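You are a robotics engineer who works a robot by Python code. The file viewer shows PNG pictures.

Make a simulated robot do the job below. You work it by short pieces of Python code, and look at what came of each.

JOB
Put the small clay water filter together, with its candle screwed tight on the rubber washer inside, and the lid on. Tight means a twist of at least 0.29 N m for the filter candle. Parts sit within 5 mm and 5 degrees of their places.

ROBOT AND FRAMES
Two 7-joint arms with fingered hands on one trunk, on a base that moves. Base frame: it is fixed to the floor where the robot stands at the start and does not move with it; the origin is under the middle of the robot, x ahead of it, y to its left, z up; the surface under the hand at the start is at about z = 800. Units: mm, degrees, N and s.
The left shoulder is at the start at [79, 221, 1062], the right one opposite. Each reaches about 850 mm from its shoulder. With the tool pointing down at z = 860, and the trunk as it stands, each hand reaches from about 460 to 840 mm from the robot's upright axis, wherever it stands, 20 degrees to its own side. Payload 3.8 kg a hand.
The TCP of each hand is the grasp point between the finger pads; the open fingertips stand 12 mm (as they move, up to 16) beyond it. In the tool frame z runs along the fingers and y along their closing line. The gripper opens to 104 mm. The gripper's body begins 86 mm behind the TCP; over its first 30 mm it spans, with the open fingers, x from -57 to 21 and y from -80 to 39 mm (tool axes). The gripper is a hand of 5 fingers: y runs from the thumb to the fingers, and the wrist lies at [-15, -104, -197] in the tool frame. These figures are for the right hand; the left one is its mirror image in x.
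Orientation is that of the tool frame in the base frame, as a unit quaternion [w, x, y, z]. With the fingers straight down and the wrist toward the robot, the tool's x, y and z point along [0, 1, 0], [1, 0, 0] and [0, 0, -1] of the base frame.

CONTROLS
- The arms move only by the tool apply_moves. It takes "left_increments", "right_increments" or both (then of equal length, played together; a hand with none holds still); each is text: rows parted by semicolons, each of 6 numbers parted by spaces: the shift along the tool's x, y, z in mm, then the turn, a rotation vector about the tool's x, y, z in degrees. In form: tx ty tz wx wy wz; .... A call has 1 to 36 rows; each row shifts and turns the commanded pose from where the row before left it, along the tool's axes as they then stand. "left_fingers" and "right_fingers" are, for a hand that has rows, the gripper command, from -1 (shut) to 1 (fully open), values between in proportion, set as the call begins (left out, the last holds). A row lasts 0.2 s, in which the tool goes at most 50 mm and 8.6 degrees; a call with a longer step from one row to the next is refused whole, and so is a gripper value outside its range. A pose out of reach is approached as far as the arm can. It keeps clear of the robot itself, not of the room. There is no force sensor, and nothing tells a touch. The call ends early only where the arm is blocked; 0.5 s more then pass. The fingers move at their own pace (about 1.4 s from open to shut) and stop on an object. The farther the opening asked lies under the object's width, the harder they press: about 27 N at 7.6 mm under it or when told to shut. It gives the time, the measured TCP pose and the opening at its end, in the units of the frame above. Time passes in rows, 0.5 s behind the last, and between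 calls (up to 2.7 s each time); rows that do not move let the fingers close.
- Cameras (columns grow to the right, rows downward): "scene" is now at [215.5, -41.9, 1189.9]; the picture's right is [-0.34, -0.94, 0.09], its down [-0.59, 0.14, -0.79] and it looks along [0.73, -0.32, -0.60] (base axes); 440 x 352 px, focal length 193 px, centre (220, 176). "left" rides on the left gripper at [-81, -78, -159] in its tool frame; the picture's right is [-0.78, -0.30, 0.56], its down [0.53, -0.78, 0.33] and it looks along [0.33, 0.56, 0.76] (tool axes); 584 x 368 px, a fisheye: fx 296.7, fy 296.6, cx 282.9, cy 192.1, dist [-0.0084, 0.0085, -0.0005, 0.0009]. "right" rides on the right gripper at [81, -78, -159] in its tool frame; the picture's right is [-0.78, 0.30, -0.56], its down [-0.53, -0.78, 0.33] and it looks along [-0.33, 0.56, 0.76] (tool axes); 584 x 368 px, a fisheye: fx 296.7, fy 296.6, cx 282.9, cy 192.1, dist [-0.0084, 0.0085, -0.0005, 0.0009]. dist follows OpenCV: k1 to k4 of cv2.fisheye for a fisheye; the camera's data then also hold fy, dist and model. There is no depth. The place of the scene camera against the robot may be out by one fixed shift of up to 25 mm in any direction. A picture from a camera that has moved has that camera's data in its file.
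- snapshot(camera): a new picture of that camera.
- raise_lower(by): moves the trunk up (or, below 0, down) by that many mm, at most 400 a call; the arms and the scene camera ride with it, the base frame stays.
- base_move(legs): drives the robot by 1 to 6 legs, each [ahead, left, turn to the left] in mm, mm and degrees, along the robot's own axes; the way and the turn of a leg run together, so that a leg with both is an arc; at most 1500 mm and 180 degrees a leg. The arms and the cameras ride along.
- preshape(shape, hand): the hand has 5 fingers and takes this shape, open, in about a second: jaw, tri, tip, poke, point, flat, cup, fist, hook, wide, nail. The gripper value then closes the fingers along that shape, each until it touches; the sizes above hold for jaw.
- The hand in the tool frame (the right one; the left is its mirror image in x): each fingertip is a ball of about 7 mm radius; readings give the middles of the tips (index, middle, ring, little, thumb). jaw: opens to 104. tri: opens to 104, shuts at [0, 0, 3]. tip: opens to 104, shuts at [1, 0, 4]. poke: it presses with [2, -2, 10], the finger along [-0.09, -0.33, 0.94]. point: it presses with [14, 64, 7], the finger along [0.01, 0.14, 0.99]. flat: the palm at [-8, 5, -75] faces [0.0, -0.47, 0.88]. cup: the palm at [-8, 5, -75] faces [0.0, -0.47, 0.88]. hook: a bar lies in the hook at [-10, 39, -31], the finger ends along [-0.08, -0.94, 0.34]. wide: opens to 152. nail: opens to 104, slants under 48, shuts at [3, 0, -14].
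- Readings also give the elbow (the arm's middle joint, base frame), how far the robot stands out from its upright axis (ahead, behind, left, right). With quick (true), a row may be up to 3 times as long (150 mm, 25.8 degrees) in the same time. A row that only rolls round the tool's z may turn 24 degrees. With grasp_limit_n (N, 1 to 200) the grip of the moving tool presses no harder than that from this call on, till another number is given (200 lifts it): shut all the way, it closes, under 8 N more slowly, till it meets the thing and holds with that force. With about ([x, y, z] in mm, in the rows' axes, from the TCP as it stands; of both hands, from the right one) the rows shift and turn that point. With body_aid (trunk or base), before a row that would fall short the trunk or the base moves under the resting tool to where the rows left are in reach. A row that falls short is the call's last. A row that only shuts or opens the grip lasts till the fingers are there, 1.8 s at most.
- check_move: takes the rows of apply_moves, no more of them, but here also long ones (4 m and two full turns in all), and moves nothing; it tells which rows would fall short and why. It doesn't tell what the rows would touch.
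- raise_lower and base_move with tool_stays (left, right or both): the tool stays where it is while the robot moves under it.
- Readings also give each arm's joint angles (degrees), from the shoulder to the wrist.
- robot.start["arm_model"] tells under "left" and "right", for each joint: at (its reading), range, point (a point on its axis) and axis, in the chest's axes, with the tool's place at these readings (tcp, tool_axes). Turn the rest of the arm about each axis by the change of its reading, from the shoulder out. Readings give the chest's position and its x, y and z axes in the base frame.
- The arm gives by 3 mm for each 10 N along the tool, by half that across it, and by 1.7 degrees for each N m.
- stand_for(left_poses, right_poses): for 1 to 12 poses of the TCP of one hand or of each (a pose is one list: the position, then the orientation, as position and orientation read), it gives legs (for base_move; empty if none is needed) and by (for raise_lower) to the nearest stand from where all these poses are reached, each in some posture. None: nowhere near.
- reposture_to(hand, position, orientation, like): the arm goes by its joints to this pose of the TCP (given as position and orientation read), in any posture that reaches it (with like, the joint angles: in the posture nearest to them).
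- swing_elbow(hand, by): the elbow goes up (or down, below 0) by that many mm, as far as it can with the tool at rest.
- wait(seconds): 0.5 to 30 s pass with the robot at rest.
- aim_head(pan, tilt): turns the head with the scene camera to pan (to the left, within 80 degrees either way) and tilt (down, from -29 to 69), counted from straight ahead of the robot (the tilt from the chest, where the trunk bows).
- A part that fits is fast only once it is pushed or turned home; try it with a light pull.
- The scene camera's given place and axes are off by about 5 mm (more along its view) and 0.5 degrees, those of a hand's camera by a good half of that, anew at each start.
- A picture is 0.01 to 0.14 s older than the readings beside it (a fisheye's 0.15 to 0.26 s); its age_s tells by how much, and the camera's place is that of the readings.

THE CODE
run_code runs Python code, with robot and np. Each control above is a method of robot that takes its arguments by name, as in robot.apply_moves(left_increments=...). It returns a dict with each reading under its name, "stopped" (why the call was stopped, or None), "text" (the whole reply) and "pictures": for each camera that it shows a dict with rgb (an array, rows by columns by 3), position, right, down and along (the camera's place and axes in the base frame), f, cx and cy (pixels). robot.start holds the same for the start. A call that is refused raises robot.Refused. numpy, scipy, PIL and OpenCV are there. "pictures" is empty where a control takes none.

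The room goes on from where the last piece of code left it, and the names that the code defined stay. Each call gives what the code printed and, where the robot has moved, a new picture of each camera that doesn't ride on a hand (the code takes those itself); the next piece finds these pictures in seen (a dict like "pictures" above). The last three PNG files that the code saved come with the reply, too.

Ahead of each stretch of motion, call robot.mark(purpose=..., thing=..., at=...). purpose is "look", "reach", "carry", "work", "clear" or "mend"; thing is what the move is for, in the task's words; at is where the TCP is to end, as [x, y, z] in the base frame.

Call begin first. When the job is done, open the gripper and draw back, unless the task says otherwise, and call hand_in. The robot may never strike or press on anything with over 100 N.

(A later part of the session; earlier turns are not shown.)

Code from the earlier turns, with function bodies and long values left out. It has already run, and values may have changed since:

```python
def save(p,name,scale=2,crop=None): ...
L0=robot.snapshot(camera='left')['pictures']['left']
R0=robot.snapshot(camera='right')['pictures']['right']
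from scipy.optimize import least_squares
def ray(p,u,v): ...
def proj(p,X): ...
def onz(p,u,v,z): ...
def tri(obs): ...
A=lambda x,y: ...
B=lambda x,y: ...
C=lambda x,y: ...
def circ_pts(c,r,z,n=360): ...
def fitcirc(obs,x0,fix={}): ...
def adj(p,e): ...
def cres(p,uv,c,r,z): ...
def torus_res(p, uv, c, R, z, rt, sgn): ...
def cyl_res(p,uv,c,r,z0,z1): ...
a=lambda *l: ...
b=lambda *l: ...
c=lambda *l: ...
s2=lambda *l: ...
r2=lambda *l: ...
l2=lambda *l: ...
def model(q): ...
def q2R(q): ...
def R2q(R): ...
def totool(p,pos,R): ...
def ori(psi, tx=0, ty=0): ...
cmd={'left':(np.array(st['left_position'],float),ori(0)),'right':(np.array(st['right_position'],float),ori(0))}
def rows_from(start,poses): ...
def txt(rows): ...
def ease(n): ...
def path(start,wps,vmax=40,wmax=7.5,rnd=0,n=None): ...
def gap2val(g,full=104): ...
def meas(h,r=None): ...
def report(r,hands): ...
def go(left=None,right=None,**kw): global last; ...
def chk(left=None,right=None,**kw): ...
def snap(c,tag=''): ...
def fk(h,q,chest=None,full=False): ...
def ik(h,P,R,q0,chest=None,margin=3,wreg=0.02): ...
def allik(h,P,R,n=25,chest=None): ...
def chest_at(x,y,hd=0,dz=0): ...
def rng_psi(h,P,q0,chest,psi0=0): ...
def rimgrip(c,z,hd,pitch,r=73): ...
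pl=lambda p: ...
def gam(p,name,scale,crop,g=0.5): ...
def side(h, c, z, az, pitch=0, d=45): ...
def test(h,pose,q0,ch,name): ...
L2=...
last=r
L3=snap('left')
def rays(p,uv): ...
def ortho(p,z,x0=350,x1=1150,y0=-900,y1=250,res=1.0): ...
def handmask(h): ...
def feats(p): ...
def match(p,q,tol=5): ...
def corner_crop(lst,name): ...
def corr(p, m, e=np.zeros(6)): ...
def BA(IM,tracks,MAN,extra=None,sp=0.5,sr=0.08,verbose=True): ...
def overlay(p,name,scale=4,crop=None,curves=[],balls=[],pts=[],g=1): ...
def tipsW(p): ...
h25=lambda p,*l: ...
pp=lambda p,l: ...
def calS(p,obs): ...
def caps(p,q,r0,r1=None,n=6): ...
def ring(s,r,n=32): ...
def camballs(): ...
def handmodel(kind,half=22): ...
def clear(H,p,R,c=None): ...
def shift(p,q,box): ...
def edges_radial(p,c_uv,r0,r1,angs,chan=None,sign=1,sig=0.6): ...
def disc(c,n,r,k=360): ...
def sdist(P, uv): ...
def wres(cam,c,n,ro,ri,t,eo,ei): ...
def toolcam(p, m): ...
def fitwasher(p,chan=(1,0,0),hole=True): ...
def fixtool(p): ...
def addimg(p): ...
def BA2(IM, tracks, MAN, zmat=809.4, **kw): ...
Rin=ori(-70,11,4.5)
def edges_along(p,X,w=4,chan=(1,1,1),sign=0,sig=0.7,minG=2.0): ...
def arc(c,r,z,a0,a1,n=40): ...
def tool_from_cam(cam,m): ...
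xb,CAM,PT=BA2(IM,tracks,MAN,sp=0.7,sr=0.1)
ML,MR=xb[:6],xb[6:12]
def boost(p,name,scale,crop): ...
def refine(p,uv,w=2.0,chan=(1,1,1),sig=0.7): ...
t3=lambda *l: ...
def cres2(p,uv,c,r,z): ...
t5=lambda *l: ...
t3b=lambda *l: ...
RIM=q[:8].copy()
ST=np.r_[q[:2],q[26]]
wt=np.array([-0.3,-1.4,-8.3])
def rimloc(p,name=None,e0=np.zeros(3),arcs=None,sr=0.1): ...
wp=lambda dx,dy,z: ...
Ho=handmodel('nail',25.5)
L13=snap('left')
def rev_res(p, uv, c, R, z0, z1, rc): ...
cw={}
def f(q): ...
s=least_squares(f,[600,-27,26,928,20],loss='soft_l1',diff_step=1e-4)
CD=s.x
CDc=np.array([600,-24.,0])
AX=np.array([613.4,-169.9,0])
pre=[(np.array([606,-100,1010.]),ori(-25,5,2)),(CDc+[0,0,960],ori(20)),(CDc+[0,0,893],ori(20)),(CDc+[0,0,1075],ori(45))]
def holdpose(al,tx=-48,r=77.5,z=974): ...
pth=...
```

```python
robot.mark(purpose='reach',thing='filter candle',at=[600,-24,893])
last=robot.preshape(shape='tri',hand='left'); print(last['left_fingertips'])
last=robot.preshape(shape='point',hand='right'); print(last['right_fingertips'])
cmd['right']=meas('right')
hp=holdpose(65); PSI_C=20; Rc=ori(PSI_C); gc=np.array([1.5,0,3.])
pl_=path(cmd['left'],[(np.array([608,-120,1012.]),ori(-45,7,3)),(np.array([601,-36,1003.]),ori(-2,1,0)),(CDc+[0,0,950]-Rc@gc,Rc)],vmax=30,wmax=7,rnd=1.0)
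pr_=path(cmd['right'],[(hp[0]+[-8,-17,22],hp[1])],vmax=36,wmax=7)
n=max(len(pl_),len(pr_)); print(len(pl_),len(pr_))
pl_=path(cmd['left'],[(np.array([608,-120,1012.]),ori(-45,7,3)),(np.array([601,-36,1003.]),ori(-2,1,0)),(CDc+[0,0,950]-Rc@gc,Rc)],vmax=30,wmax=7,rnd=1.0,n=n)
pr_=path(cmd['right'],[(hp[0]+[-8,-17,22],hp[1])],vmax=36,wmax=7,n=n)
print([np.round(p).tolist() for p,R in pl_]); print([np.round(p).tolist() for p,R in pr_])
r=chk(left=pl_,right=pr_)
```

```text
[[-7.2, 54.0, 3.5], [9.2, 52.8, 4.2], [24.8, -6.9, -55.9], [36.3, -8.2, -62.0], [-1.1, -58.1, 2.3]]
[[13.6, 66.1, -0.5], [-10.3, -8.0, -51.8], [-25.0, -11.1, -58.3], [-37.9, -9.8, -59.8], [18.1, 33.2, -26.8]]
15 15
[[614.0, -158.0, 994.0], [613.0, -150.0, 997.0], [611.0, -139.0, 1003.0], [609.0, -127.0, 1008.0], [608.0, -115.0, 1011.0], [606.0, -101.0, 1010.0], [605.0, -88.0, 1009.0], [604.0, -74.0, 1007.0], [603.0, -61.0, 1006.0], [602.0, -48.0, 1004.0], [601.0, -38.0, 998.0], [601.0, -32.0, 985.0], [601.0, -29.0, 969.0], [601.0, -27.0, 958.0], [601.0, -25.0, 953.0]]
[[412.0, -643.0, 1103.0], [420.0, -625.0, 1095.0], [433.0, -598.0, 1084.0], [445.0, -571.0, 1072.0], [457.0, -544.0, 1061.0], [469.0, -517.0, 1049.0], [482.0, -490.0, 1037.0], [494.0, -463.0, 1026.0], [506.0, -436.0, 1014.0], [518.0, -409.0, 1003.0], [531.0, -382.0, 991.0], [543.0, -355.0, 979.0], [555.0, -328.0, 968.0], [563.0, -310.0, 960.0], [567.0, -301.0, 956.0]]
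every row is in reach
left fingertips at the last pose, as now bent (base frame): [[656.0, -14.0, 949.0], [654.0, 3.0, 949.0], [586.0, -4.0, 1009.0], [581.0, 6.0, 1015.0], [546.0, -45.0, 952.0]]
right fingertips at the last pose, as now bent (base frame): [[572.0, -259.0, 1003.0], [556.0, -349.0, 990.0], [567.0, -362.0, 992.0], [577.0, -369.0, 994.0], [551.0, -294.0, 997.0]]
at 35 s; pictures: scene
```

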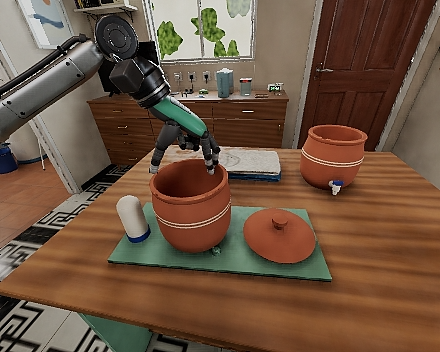

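```python
r=go(left=pl_,right=pr_,left_fingers=gap2val(76))
L14=snap('left'); R2=snap('right'); CL14=corr(L14,ML); CR2=corr(R2,MR)
overlay(CL14,'a.png',2.5,None,curves=[circ_pts(CD,25.1,904,60),circ_pts(CD,26.7,812,60),circ_pts(RIM,RIM[7],RIM[2],120)],balls=[(t,7) for t in tipsW(L14)[[0,1,4]]]+[(tipsW(R2)[0],7)],g=0.8)
overlay(CR2,'b.png',2.5,None,curves=[circ_pts(RIM,RIM[7],RIM[2],120)],balls=[(t,7) for t in tipsW(R2)[[0,4]]],g=0.8); print(tipsW(R2)[0])
```

```text
t 41.0 stopped None chest [96.4, -243.3, 1072.0] base [53.5, -237.7, -8.5]
left [601.2 -25.6 952.8] err [ 0.7 -0.2 -0.2] rot err(base) [0.03, -0.16, -0.05] gap 76.6 
  tips [[-9.2, 45.5, 4.2], [8.3, 45.2, 3.8], [24.8, -7.0, -54.7], [36.7, -8.5, -62.5], [-0.5, -45.6, 3.1]] 
  q [95.6, 71.5, -64.8, 124.5, 60.7, -97.8, 74.2] elbow [325.6, 216.1, 1059.4]
right [ 567.3 -300.   956.6] err [-0.1  1.3  0.4] rot err(base) [-0.12, -0.0, 0.07] gap 95.9 
  tips [[14.4, 61.9, 0.6], [-10.4, -7.7, -57.1], [-24.3, -10.0, -63.6], [-37.3, -9.5, -67.4], [18.3, 30.9, -27.6]] 
  q [51.9, 41.9, -36.2, 112.6, 106.0, -39.1, -42.4] elbow [229.0, -670.7, 896.7]
[ 571.9 -255.9 1002.1]
at 41 s; pictures: scene, a.png, b.png
```

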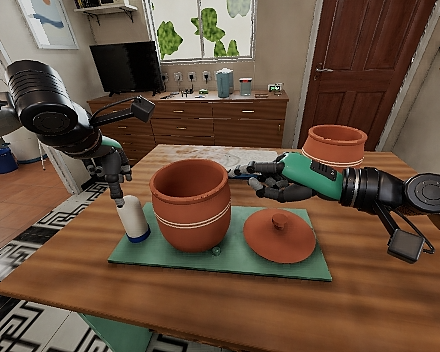

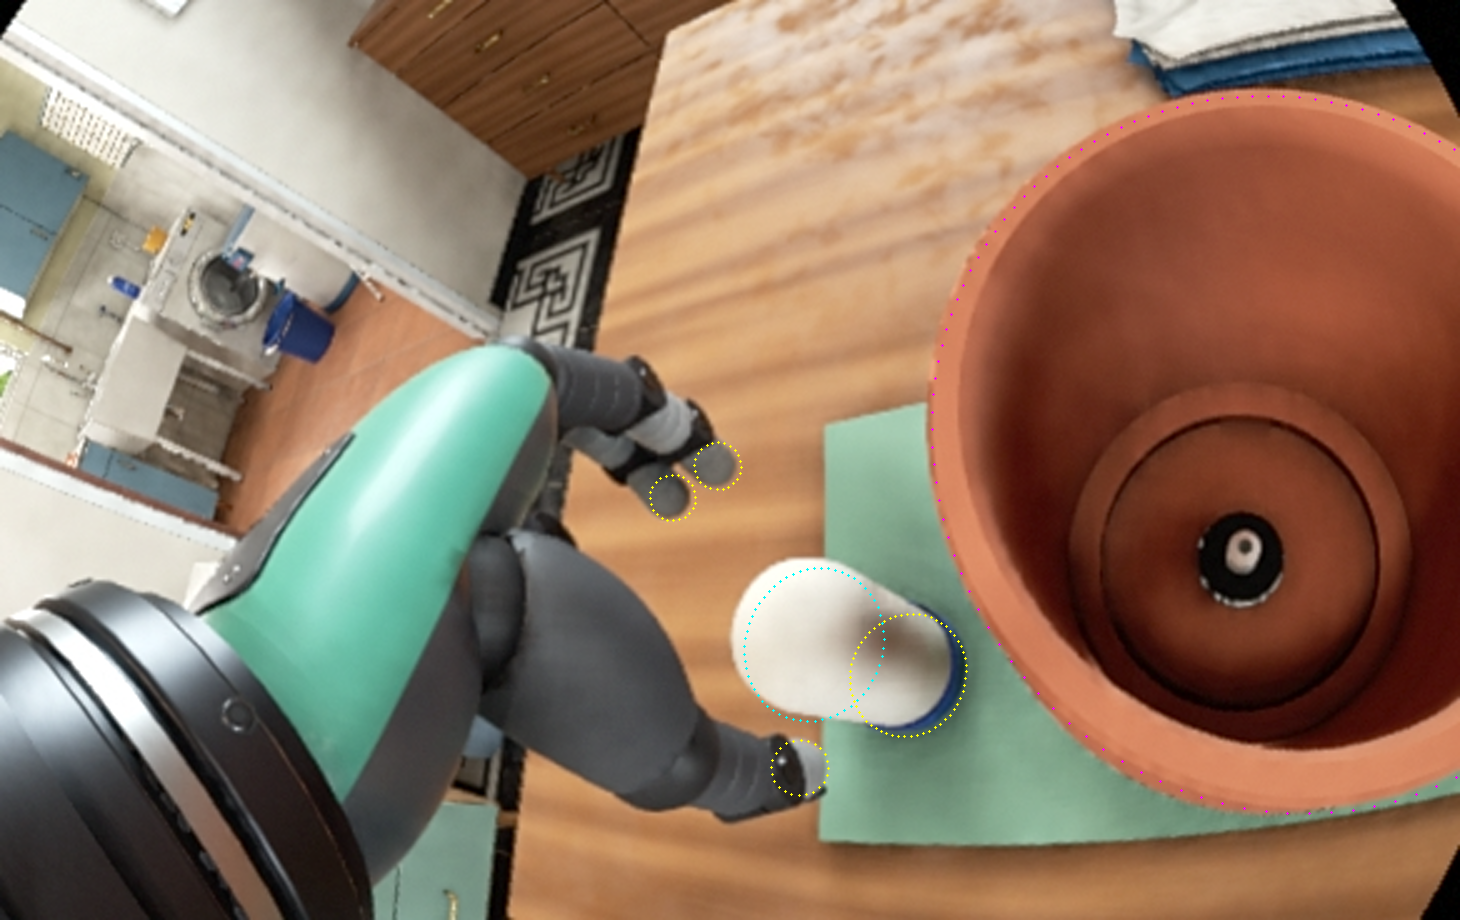

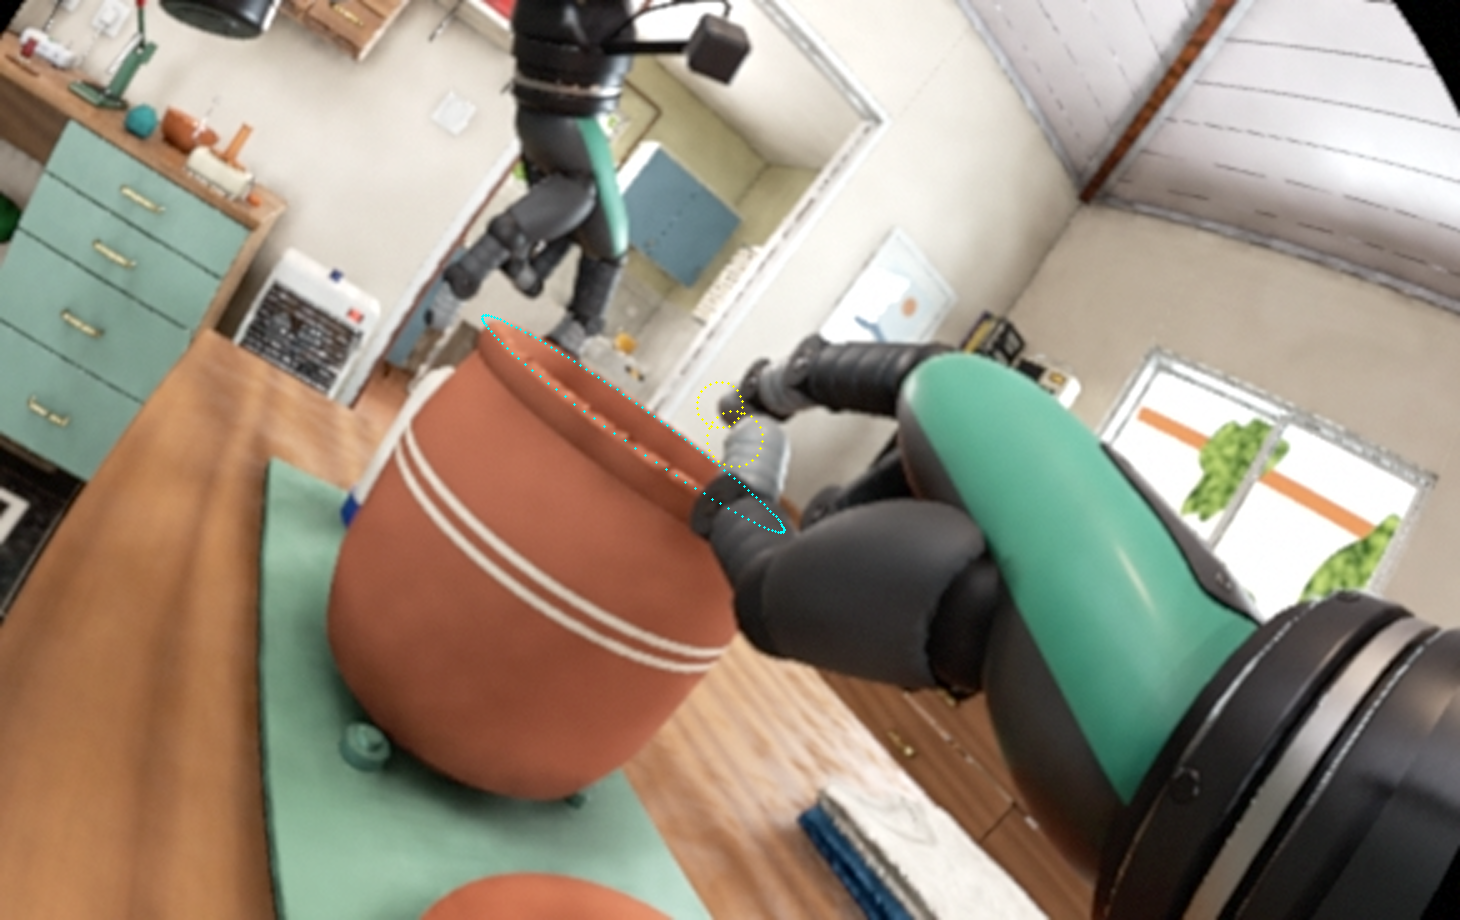

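```python
hp=holdpose(65,z=974+0.5)
tgt=hp[0]+[0,0,-3.5]
r=go(left=path(cmd['left'],[(CDc+[0,0,889]-Rc@gc,Rc)],n=6),right=path(cmd['right'],[(hp[0]+[0,0,7],hp[1]),(tgt,hp[1])],rnd=0.2,n=6))
L15=snap('left'); R3=snap('right'); CL15=corr(L15,ML); CR3=corr(R3,MR)
t=tipsW(R3)[0]; print('right tip',t,np.hypot(*(t[:2]-AX[:2])))
print(tipsW(L15)[[0,1,4]]-np.r_[CD[:2],0])
overlay(CL15,'a.png',2.5,None,curves=[circ_pts(CD,25.1,904,60),circ_pts(CD,26.7,812,60),circ_pts(RIM,RIM[7],RIM[2],120)],balls=[(t,7) for t in tipsW(L15)[[0,1,4]]]+[(tipsW(R3)[0],7)],g=0.8)
overlay(CR3,'b.png',4,(100,80,400,360),curves=[circ_pts(RIM,RIM[7],RIM[2],120)],balls=[(t,7) for t in tipsW(R3)[[0,4]]],g=0.8)
S7=snap('scene'); gam(S7,'c.png',8,(140,140,280,260),0.7)
```

```text
t 42.7 stopped None chest [95.9, -242.0, 1071.0] base [53.5, -237.7, -8.5]
left [601.5 -24.4 892. ] err [1. 1. 0.] rot err(base) [0.03, -0.16, -0.05] gap 76.6 
  tips [[-9.2, 45.5, 4.2], [8.3, 45.2, 3.8], [24.8, -7.0, -54.7], [36.7, -8.5, -62.5], [-0.5, -45.6, 3.1]] 
  q [88.5, 73.7, -68.2, 126.8, 54.1, -90.9, 77.8] elbow [316.0, 225.2, 1043.0]
right [ 573.5 -285.3  931.9] err [-1.9 -1.   0.7] rot err(base) [-0.15, 0.11, 0.14] gap 95.9 
  tips [[14.2, 62.5, 0.2], [-10.4, -7.7, -57.1], [-24.3, -10.0, -63.6], [-37.3, -9.5, -67.4], [18.3, 30.9, -27.6]] 
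  q [51.6, 39.5, -39.4, 110.4, 104.7, -37.0, -44.8] elbow [237.3, -662.0, 888.1]
right tip [ 578.4 -241.1  978.1] 79.38807213814954
[[ 47.4   6.4 887.9]
 [ 41.1  22.8 888.3]
 [-41.2 -16.5 888.8]]
at 43 s; pictures: scene, a.png, b.png, c.png
```

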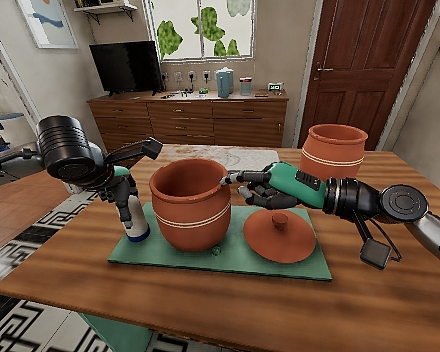

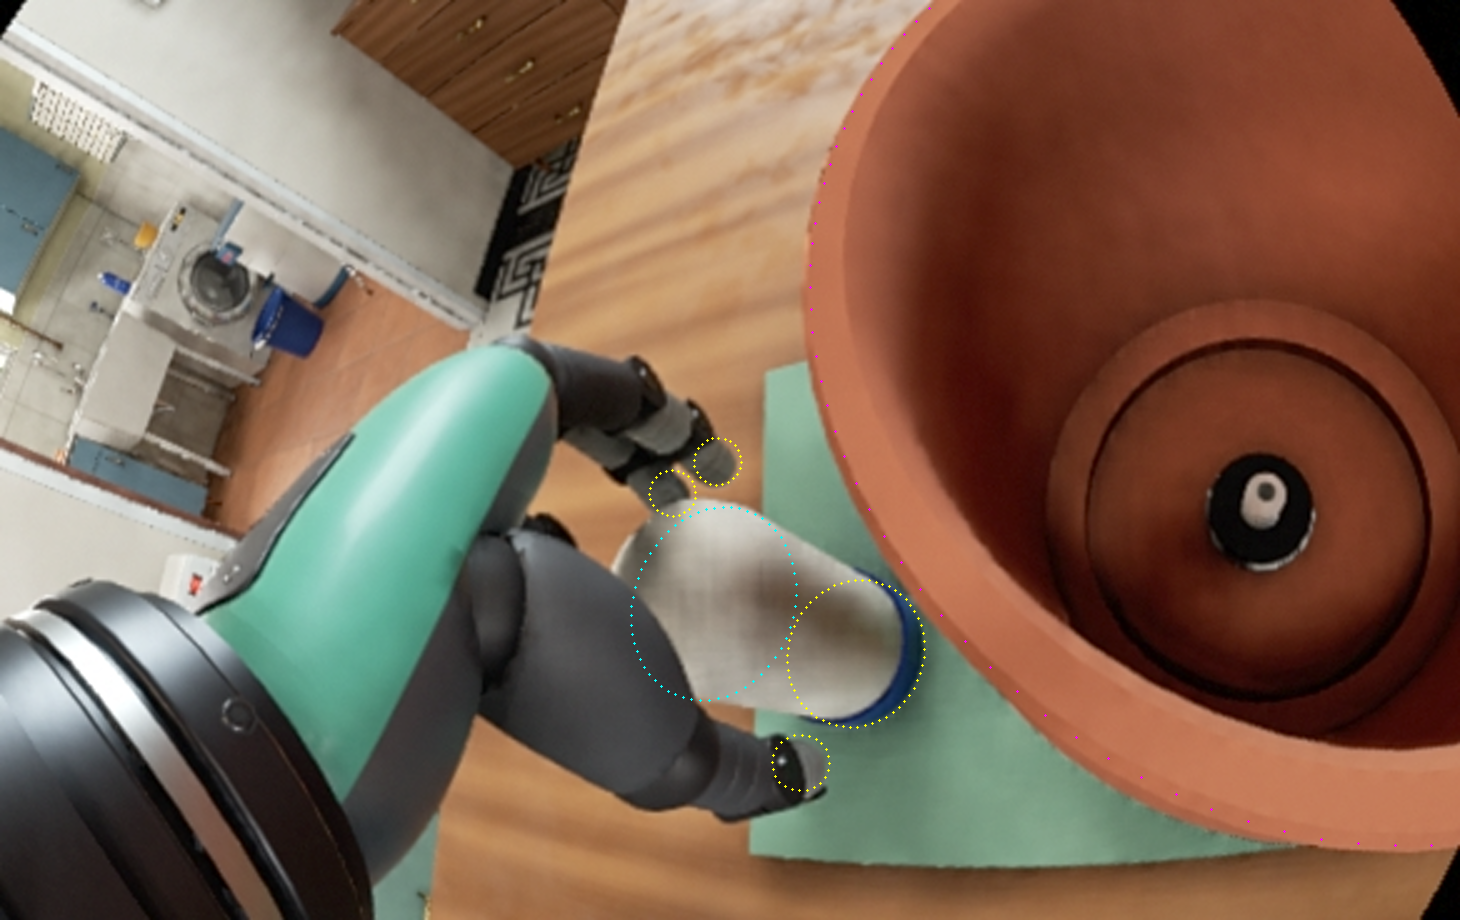

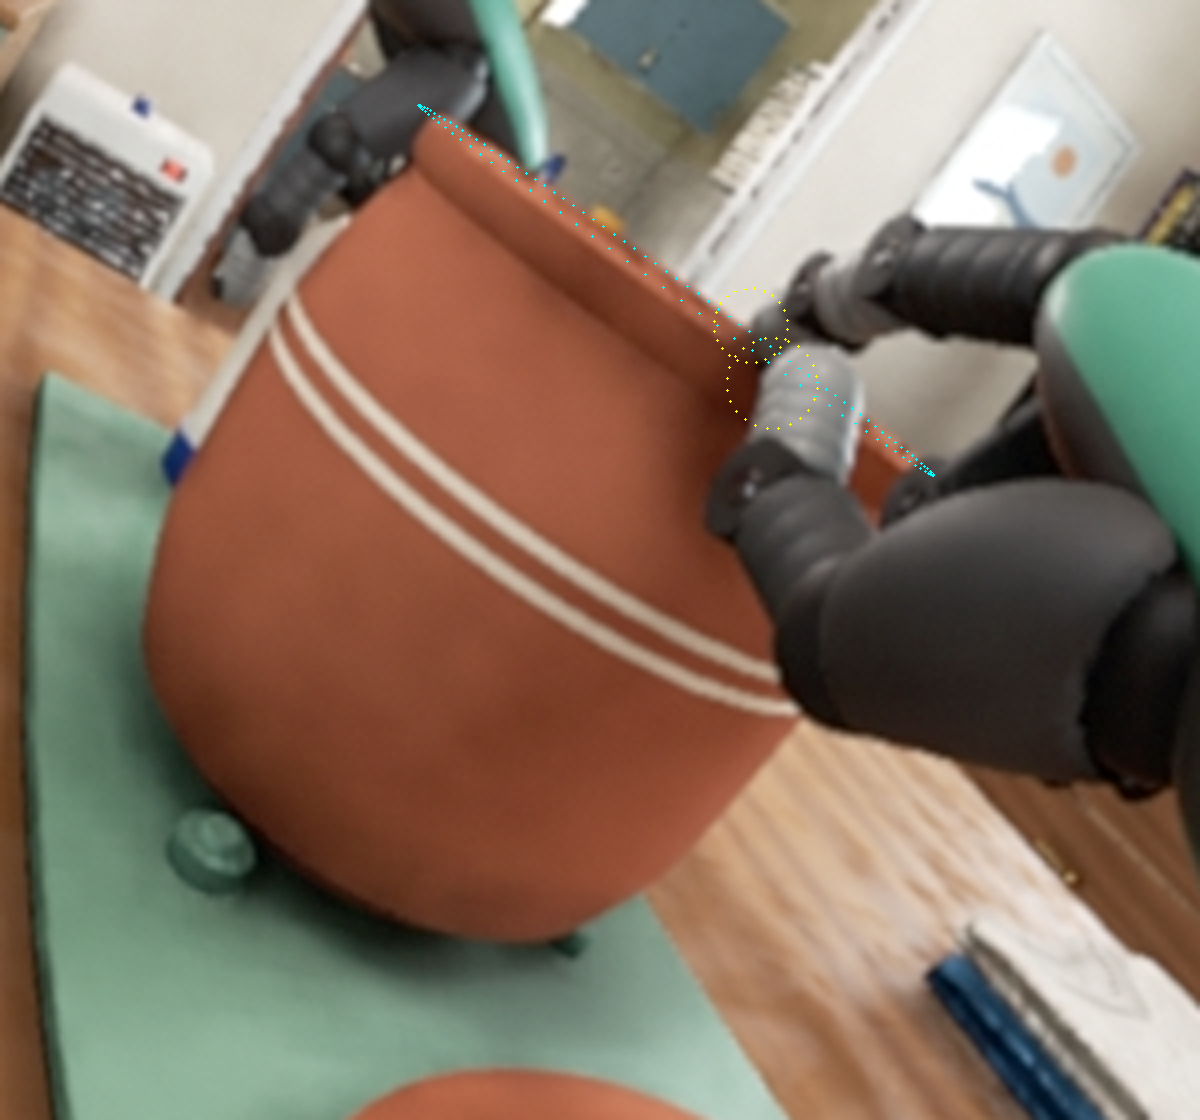

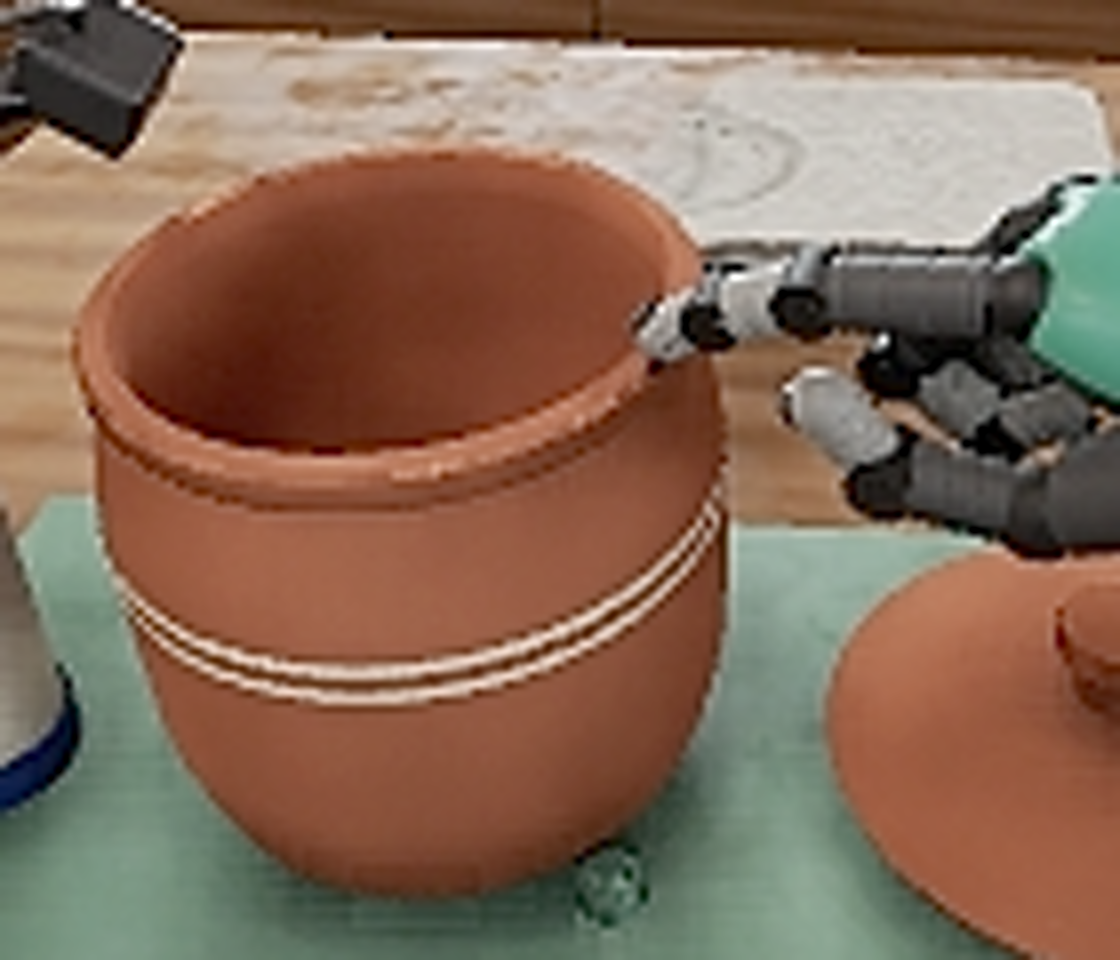

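```python
dr=np.array([0.8,1.7,-3.0])
r=go(left=[cmd['left']]*5,right=[(cmd['right'][0]+dr*k,cmd['right'][1]) for k in (.4,.8,1,1,1)],left_fingers=-1,grasp_limit_n=15)
L16=snap('left'); R4=snap('right'); CL16=corr(L16,ML)
print(tipsW(L16)[[0,1,4]]-np.r_[CD[:2],0]); t=tipsW(R4)[0]; print('right tip',t,np.hypot(*(t[:2]-AX[:2])))
print('R3->R4 lip',shift(R3,R4,(198,105,230,135)),'peg',shift(R3,R4,(138,280,162,305)),'far',shift(R3,R4,(105,105,150,145)))
overlay(CL16,'a.png',6,(220,150,400,330),curves=[circ_pts(CD,25.1,904,60),circ_pts(CD,26.7,812,60)],balls=[(t,7) for t in tipsW(L16)[[0,1,4]]],g=0.8)
```

```text
t 44.1 stopped None chest [95.7, -241.9, 1071.0] base [53.5, -237.7, -8.5]
left [601.8 -24.2 892.2] err [1.3 1.2 0.2] rot err(base) [-0.07, -0.09, -0.05] gap 45.7 
  tips [[-9.2, 28.7, 4.7], [9.1, 27.9, 3.9], [24.8, -7.0, -54.7], [36.7, -8.5, -62.5], [-0.5, -34.2, 3.6]] 
  q [88.5, 73.7, -68.2, 126.7, 54.1, -90.9, 77.8] elbow [316.0, 225.2, 1043.0]
right [ 576.  -285.2  931.7] err [-0.2 -2.6  3.5] rot err(base) [-0.03, 0.14, 0.29] gap 0.0 
  tips [[14.5, 64.0, -0.9], [-10.4, -7.7, -57.1], [-24.3, -10.0, -63.6], [-37.3, -9.5, -67.4], [18.3, 30.9, -27.6]] 
  q [51.1, 39.2, -39.3, 110.1, 104.9, -37.0, -45.6] elbow [235.0, -657.4, 886.2]
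[[ 31.9   0.9 887.5]
 [ 24.9  17.8 888.3]
 [-30.2 -12.4 888.6]]
right tip [ 580.6 -240.8  979.8] 78.14781202600898
R3->R4 lip ([1.07, -1.32], 0.945) peg ([0.86, -1.24], 0.968) far ([0.02, 0.4], 0.967)
at 44 s; pictures: scene, a.png
```

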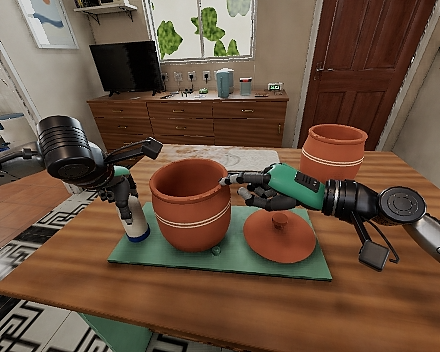

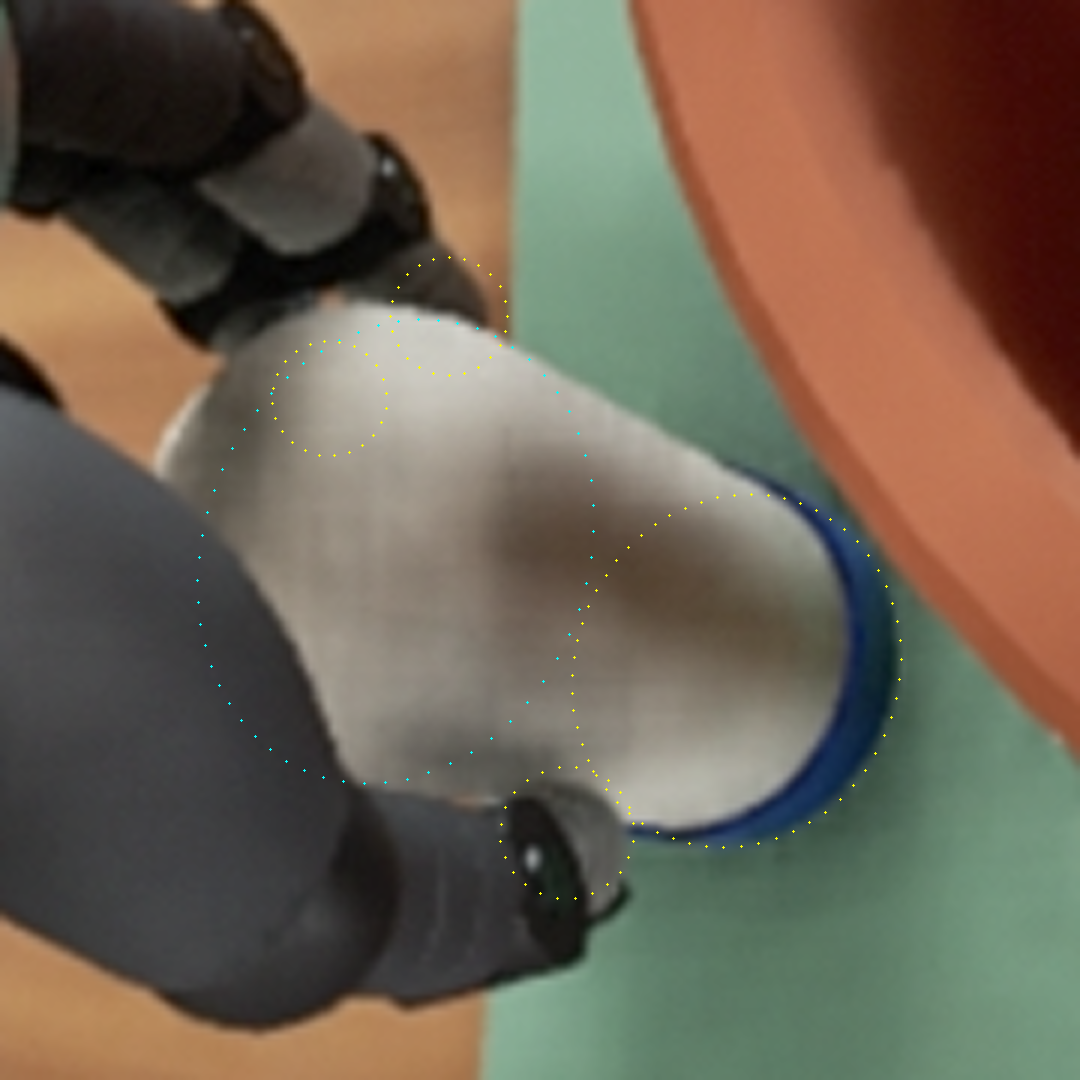

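```python
robot.mark(purpose='carry',thing='filter candle',at=[613,-170,918])
gc=np.array([0.5,-2.0,3.]); PS0=90; R90=ori(PS0)
p0=cmd['left'][0]
wps=[(p0+[0,0,25],Rc),(p0+[0,-4,172],ori(42)),(p0+[3,-45,192],ori(55)),(AX+[0,0,1072]-R90@gc,R90)]
pl_=path(cmd['left'],wps,vmax=32,wmax=6.5,rnd=0.7); print([np.round(p).tolist() for p,R in pl_])
r=chk(left=pl_)
r=go(left=pl_)
L17=snap('left'); R5=snap('right'); CL17=corr(L17,ML)
overlay(CL17,'a.png',2.5,None,curves=[circ_pts(RIM,RIM[7],RIM[2],120)],pts=[ST],g=0.8); gam(R5,'b.png',2.5,None,0.8)
gam(L17,'c.png',7,(230,170,420,320),0.8)
```

```text
[[601.0, -25.0, 902.0], [601.0, -26.0, 923.0], [601.0, -26.0, 955.0], [601.0, -27.0, 986.0], [601.0, -28.0, 1018.0], [601.0, -30.0, 1048.0], [601.0, -40.0, 1069.0], [603.0, -60.0, 1079.0], [604.0, -79.0, 1083.0], [606.0, -97.0, 1082.0], [608.0, -115.0, 1080.0], [610.0, -132.0, 1078.0], [612.0, -150.0, 1077.0], [613.0, -162.0, 1076.0], [614.0, -168.0, 1075.0]]
every row is in reach
left fingertips at the last pose, as now bent (base frame): [[624.0, -140.0, 1071.0], [606.0, -140.0, 1071.0], [590.0, -175.0, 1130.0], [578.0, -176.0, 1137.0], [615.0, -202.0, 1072.0]]
t 47.6 stopped None chest [95.6, -241.8, 1071.0] base [53.5, -237.7, -8.5]
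left [ 615.4 -167.9 1076.4] err [1.5 0.  1.4] rot err(base) [0.0, -0.11, -0.11] gap 39.5 
  tips [[-9.9, 25.9, 4.3], [8.7, 25.5, 4.1], [25.4, -5.0, -66.0], [37.2, -4.8, -70.5], [-0.2, -30.8, 3.1]] 
  q [151.5, 11.3, -127.1, 70.9, 116.2, -115.7, 135.7] elbow [379.7, -26.2, 1265.8]
at 48 s; pictures: scene, a.png, b.png, c.png
```

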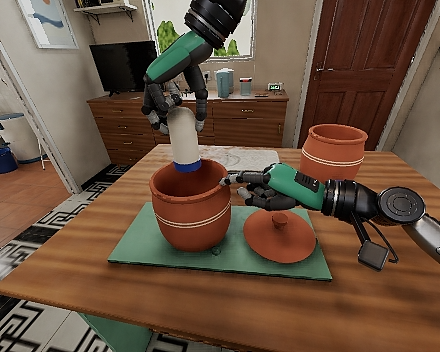

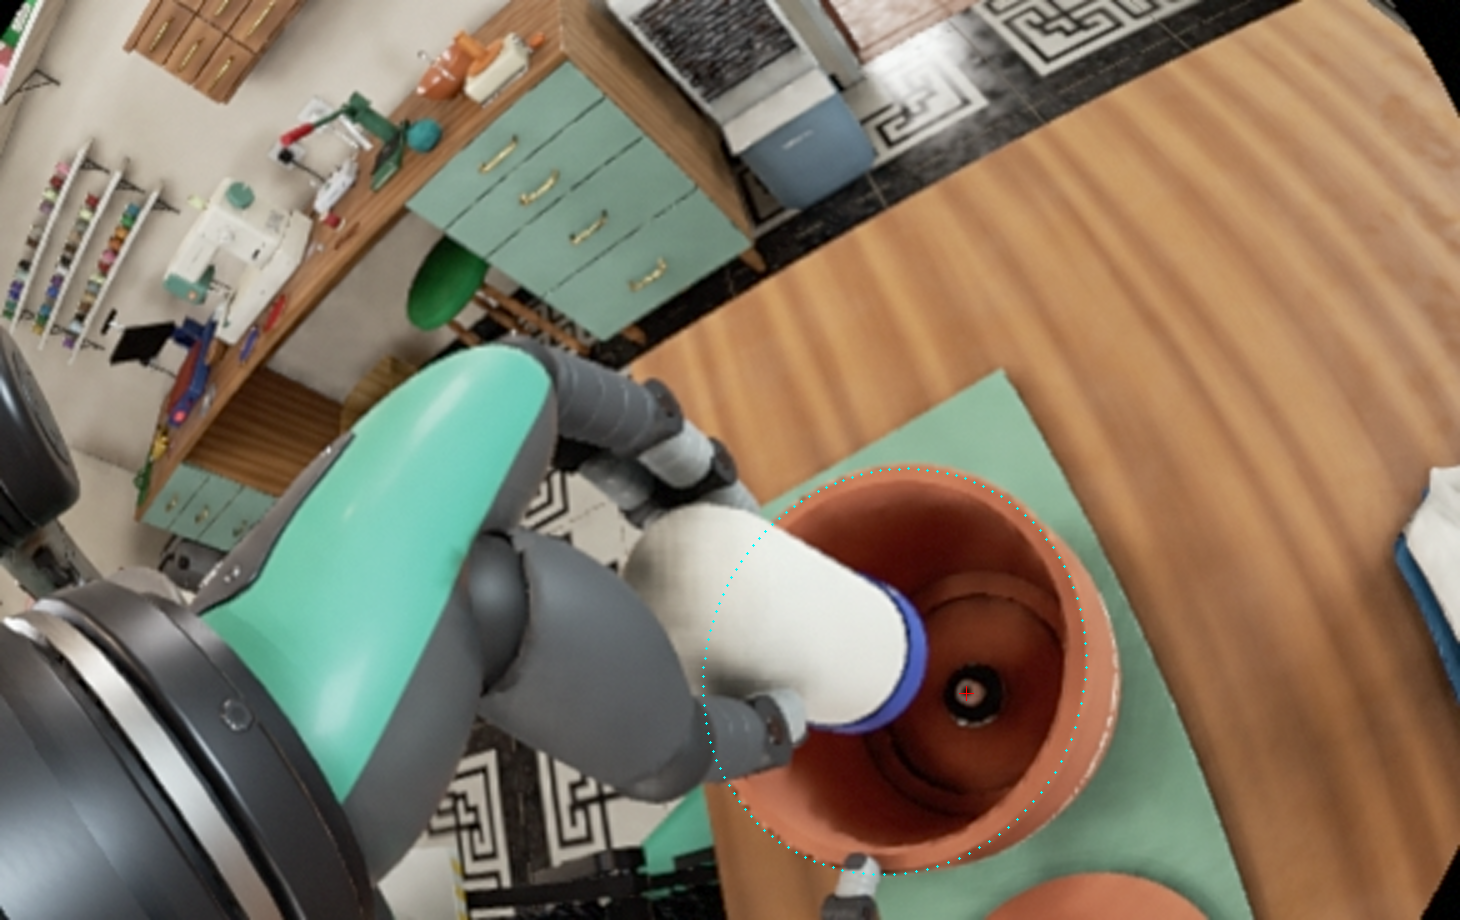

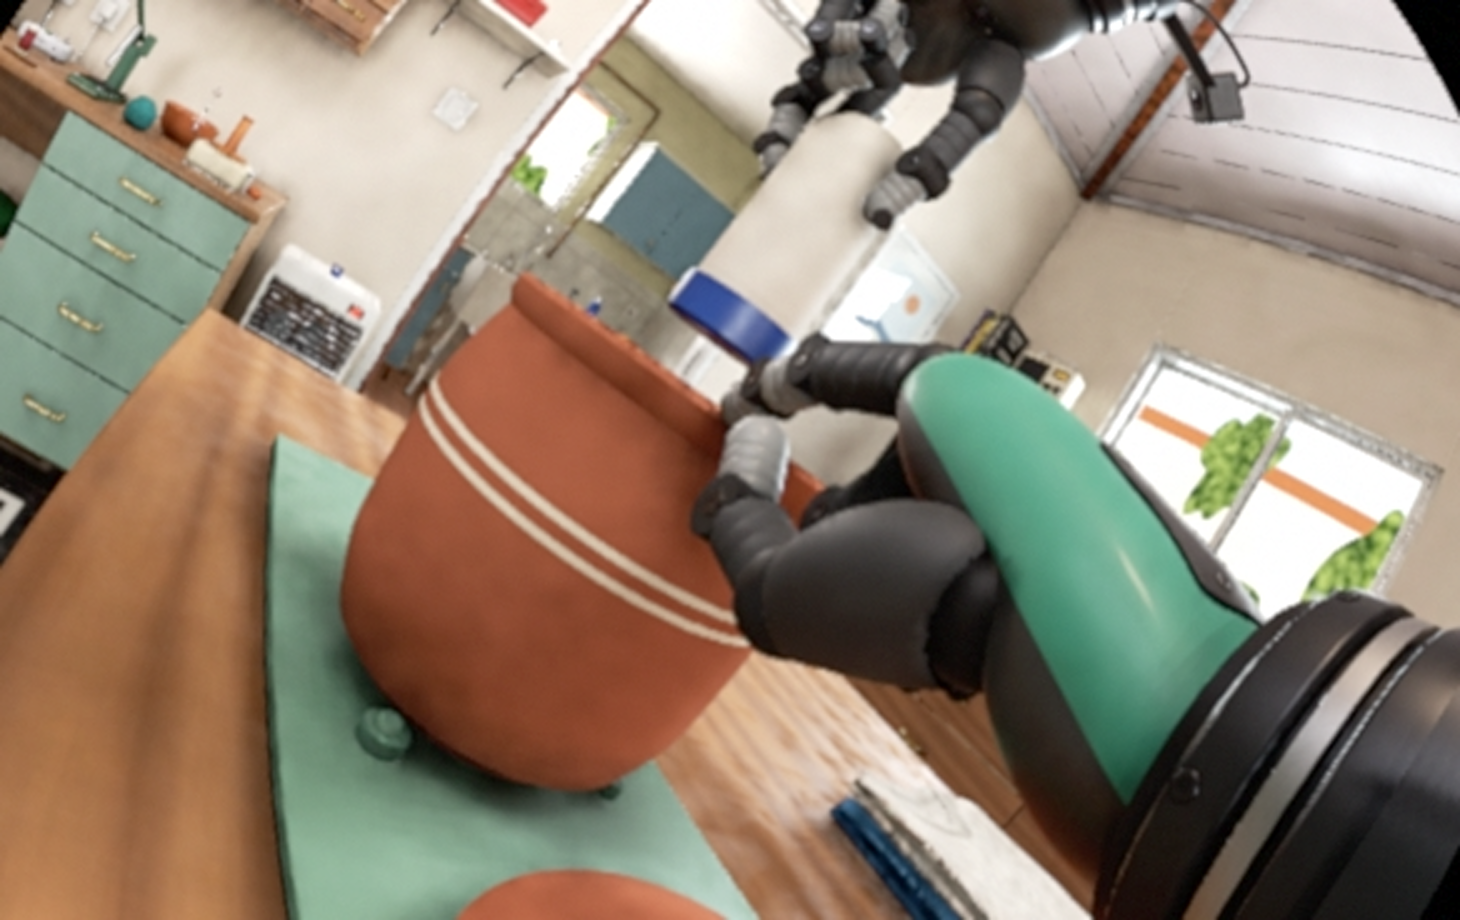

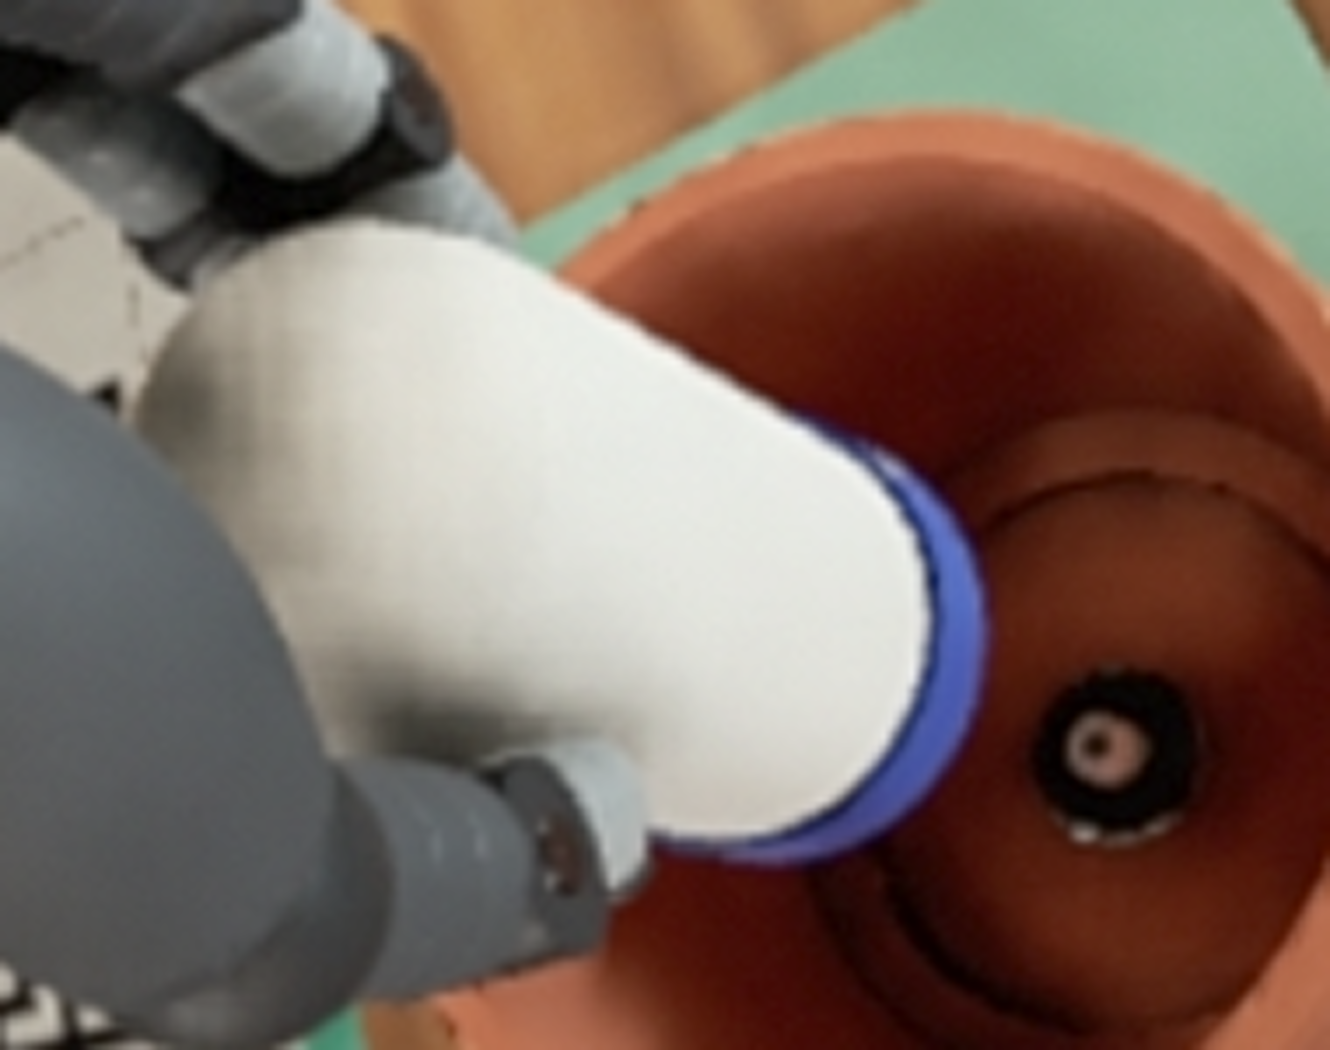

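```python
def cand_res(cam,b0,ax,E,geo):
    R,rc_,h1,ht,rtop=geo; ax=ax/np.linalg.norm(ax); out=[]
    for u,v in E['side']:
        d=ray(cam,u,v); t0=(b0+ax*60-cam['position'])@d; t=np.linspace(t0-90,t0+90,721); X=cam['position']+np.outer(t,d)-b0; h=X@ax; rad=np.linalg.norm(X-np.outer(h,ax),axis=1)
        a_=rad-(R-rtop); b_=h-(ht-rtop); sd=np.hypot(np.maximum(a_,0),np.maximum(b_,0))+np.minimum(np.maximum(a_,b_),0)-rtop; sd=np.maximum(sd,h1-h); i=sd.argmin(); out.append(sd[i]*cam['f']/t[i])
    out+=list(sdist(proj(cam,disc(b0+ax*h1,ax,R,720)),E['joint']))
    out+=list(np.minimum(sdist(proj(cam,disc(b0,ax,rc_,720)),E['cap']),sdist(proj(cam,disc(b0+ax*h1,ax,rc_,720)),E['cap'])))
    return np.array(out)
t7=lambda *l:np.array(l)/7.+[230,170]
E17=dict(side=np.vstack([refine(L17,t7((560,272),(620,308),(680,343),(740,380)),2,(0,1,1)),refine(L17,t7((290,237),(340,221),(400,221),(460,234)),2)]),
 joint=refine(L17,t7((850,458),(895,503),(922,565),(927,640),(912,710),(870,775),(810,820),(740,838),(680,835)),2,(1,1,0)),
 cap=refine(L17,t7((915,470),(960,525),(986,600),(982,680),(955,755),(905,820),(840,857),(770,866),(700,857)),2,(-.5,0,1)))
t6=lambda *l:np.array(l)/6.+[220,150]
E16=dict(side=np.vstack([refine(L16,t6((540,360),(590,388),(640,414),(700,448)),2,(0,0,1)),refine(L16,t6((360,299),(410,306),(460,320)),2)]),
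 joint=refine(L16,t6((780,498),(820,535),(843,590),(847,650),(832,715),(797,773),(745,813),(690,830),(650,826)),2,(1,1,0)),
 cap=refine(L16,t6((850,527),(880,575),(894,640),(887,710),(860,770),(812,820),(750,843),(690,843)),2,(0,1,0)))
TL=toolcam(L17,ML)
def f(q): return np.r_[cand_res(CL16,np.array([q[0],q[1],809.4]),np.array([0,0,1.]),E16,(25.1,q[2],q[3],124.4,30.8 if 0 else 25)),]
s=least_squares(f,[600,-24,27,17],loss='soft_l1',f_scale=.3,diff_step=1e-4); print('standing',s.x.round(2),s.fun.round(1)); geo=(25.1,s.x[2],s.x[3],124.4,25)
p_,R_=tool_from_cam(CL16,ML); b16=R_.T@(np.r_[s.x[:2],809.4]-p_); print('base in tool at grasp',b16)
def fitcand(E,zprior,sz=0.7):
    def f(q): return np.r_[cand_res(TL,q[:3],np.array([q[3]/57.3,q[4]/57.3,-1]),E,geo)/0.3,(q[2]-zprior)/sz]
    s=least_squares(f,np.r_[b16,0.01,0.01],loss='soft_l1',x_scale=1,diff_step=1e-3); print('in tool',s.x.round(2).tolist(),'at grip',(s.x[:2]+s.x[3:5]/57.3*(s.x[2]-3)).round(2),(s.fun*.3).round(1)); return s.x
c16=fitcand(E16,b16[2]); c17=fitcand(E17,b16[2]); c17b=fitcand(E17,b16[2],3)
print('stud seen',onz(CL17,230+1097/7,170+745/7,841))
p_,R_=tool_from_cam(CL17,ML); print('tool',p_,'candle base',p_+R_@c17[:3])
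CR5=corr(R5,MR); bb=p_+R_@c17[:3]; axw=R_@np.array([c17[3]/57.3,c17[4]/57.3,-1])
overlay(CR5,'a.png',7,(230,30,400,180),curves=[disc(bb,axw,geo[1],40),disc(bb+axw*geo[2],axw,geo[1],40),disc(bb+axw*95,axw,25.1,40),circ_pts(RIM,RIM[7],RIM[2],120)])
```

```text
standing [600.4 -23.8  25.6  20.2] [ 0.   0.1  0.1  0.3 -1.9 -1.7 -0.8  0.1  0.1 -0.1  0.2 -0.1  0.  -0.2
 -0.1 -0.4  0.   0.8 -0.  -0.2 -0.3  0.1  0.8 -0.4]
base in tool at grasp [-0.3 -1.6 83.4]
in tool [-0.16, -0.95, 83.65, -0.7, -1.21] at grip [-1.1 -2.7] [ 0.3  0.3  0.2  0.3 -0.2 -0.4 -0.1 -0.  -0.1 -0.3 -0.1 -0.4 -0.2 -0.3
 -0.  -0.2 -0.1  0.8  0.1  0.   0.1  0.5  1.3  0.1  0.1]
in tool [-0.29, -3.15, 83.25, -1.23, -1.03] at grip [-2.  -4.6] [ 0.3  0.4  0.5  0.4 -0.3  0.1 -0.5 -0.4  0.  -0.3 -0.3 -0.5 -0.6 -0.6
 -0.5 -0.5  0.2  2.   1.   0.3 -0.1  0.1  0.5  1.1  1.9  1.8 -0.1]
in tool [-0.43, -3.26, 82.62, -1.28, -1.19] at grip [-2.2 -4.9] [ 0.3  0.4  0.4  0.3 -0.3  0.1 -0.5 -0.4 -0.  -0.4 -0.4 -0.6 -0.6 -0.6
 -0.6 -0.6  0.1  1.9  1.   0.3 -0.   0.2  0.6  1.1  1.9  1.7 -0.1]
stud seen [ 614.5 -168.9  841. ]
tool [ 613.6 -165.9 1076.3] candle base [ 614.1 -169.1  993. ]
at 48 s; pictures: a.png
```

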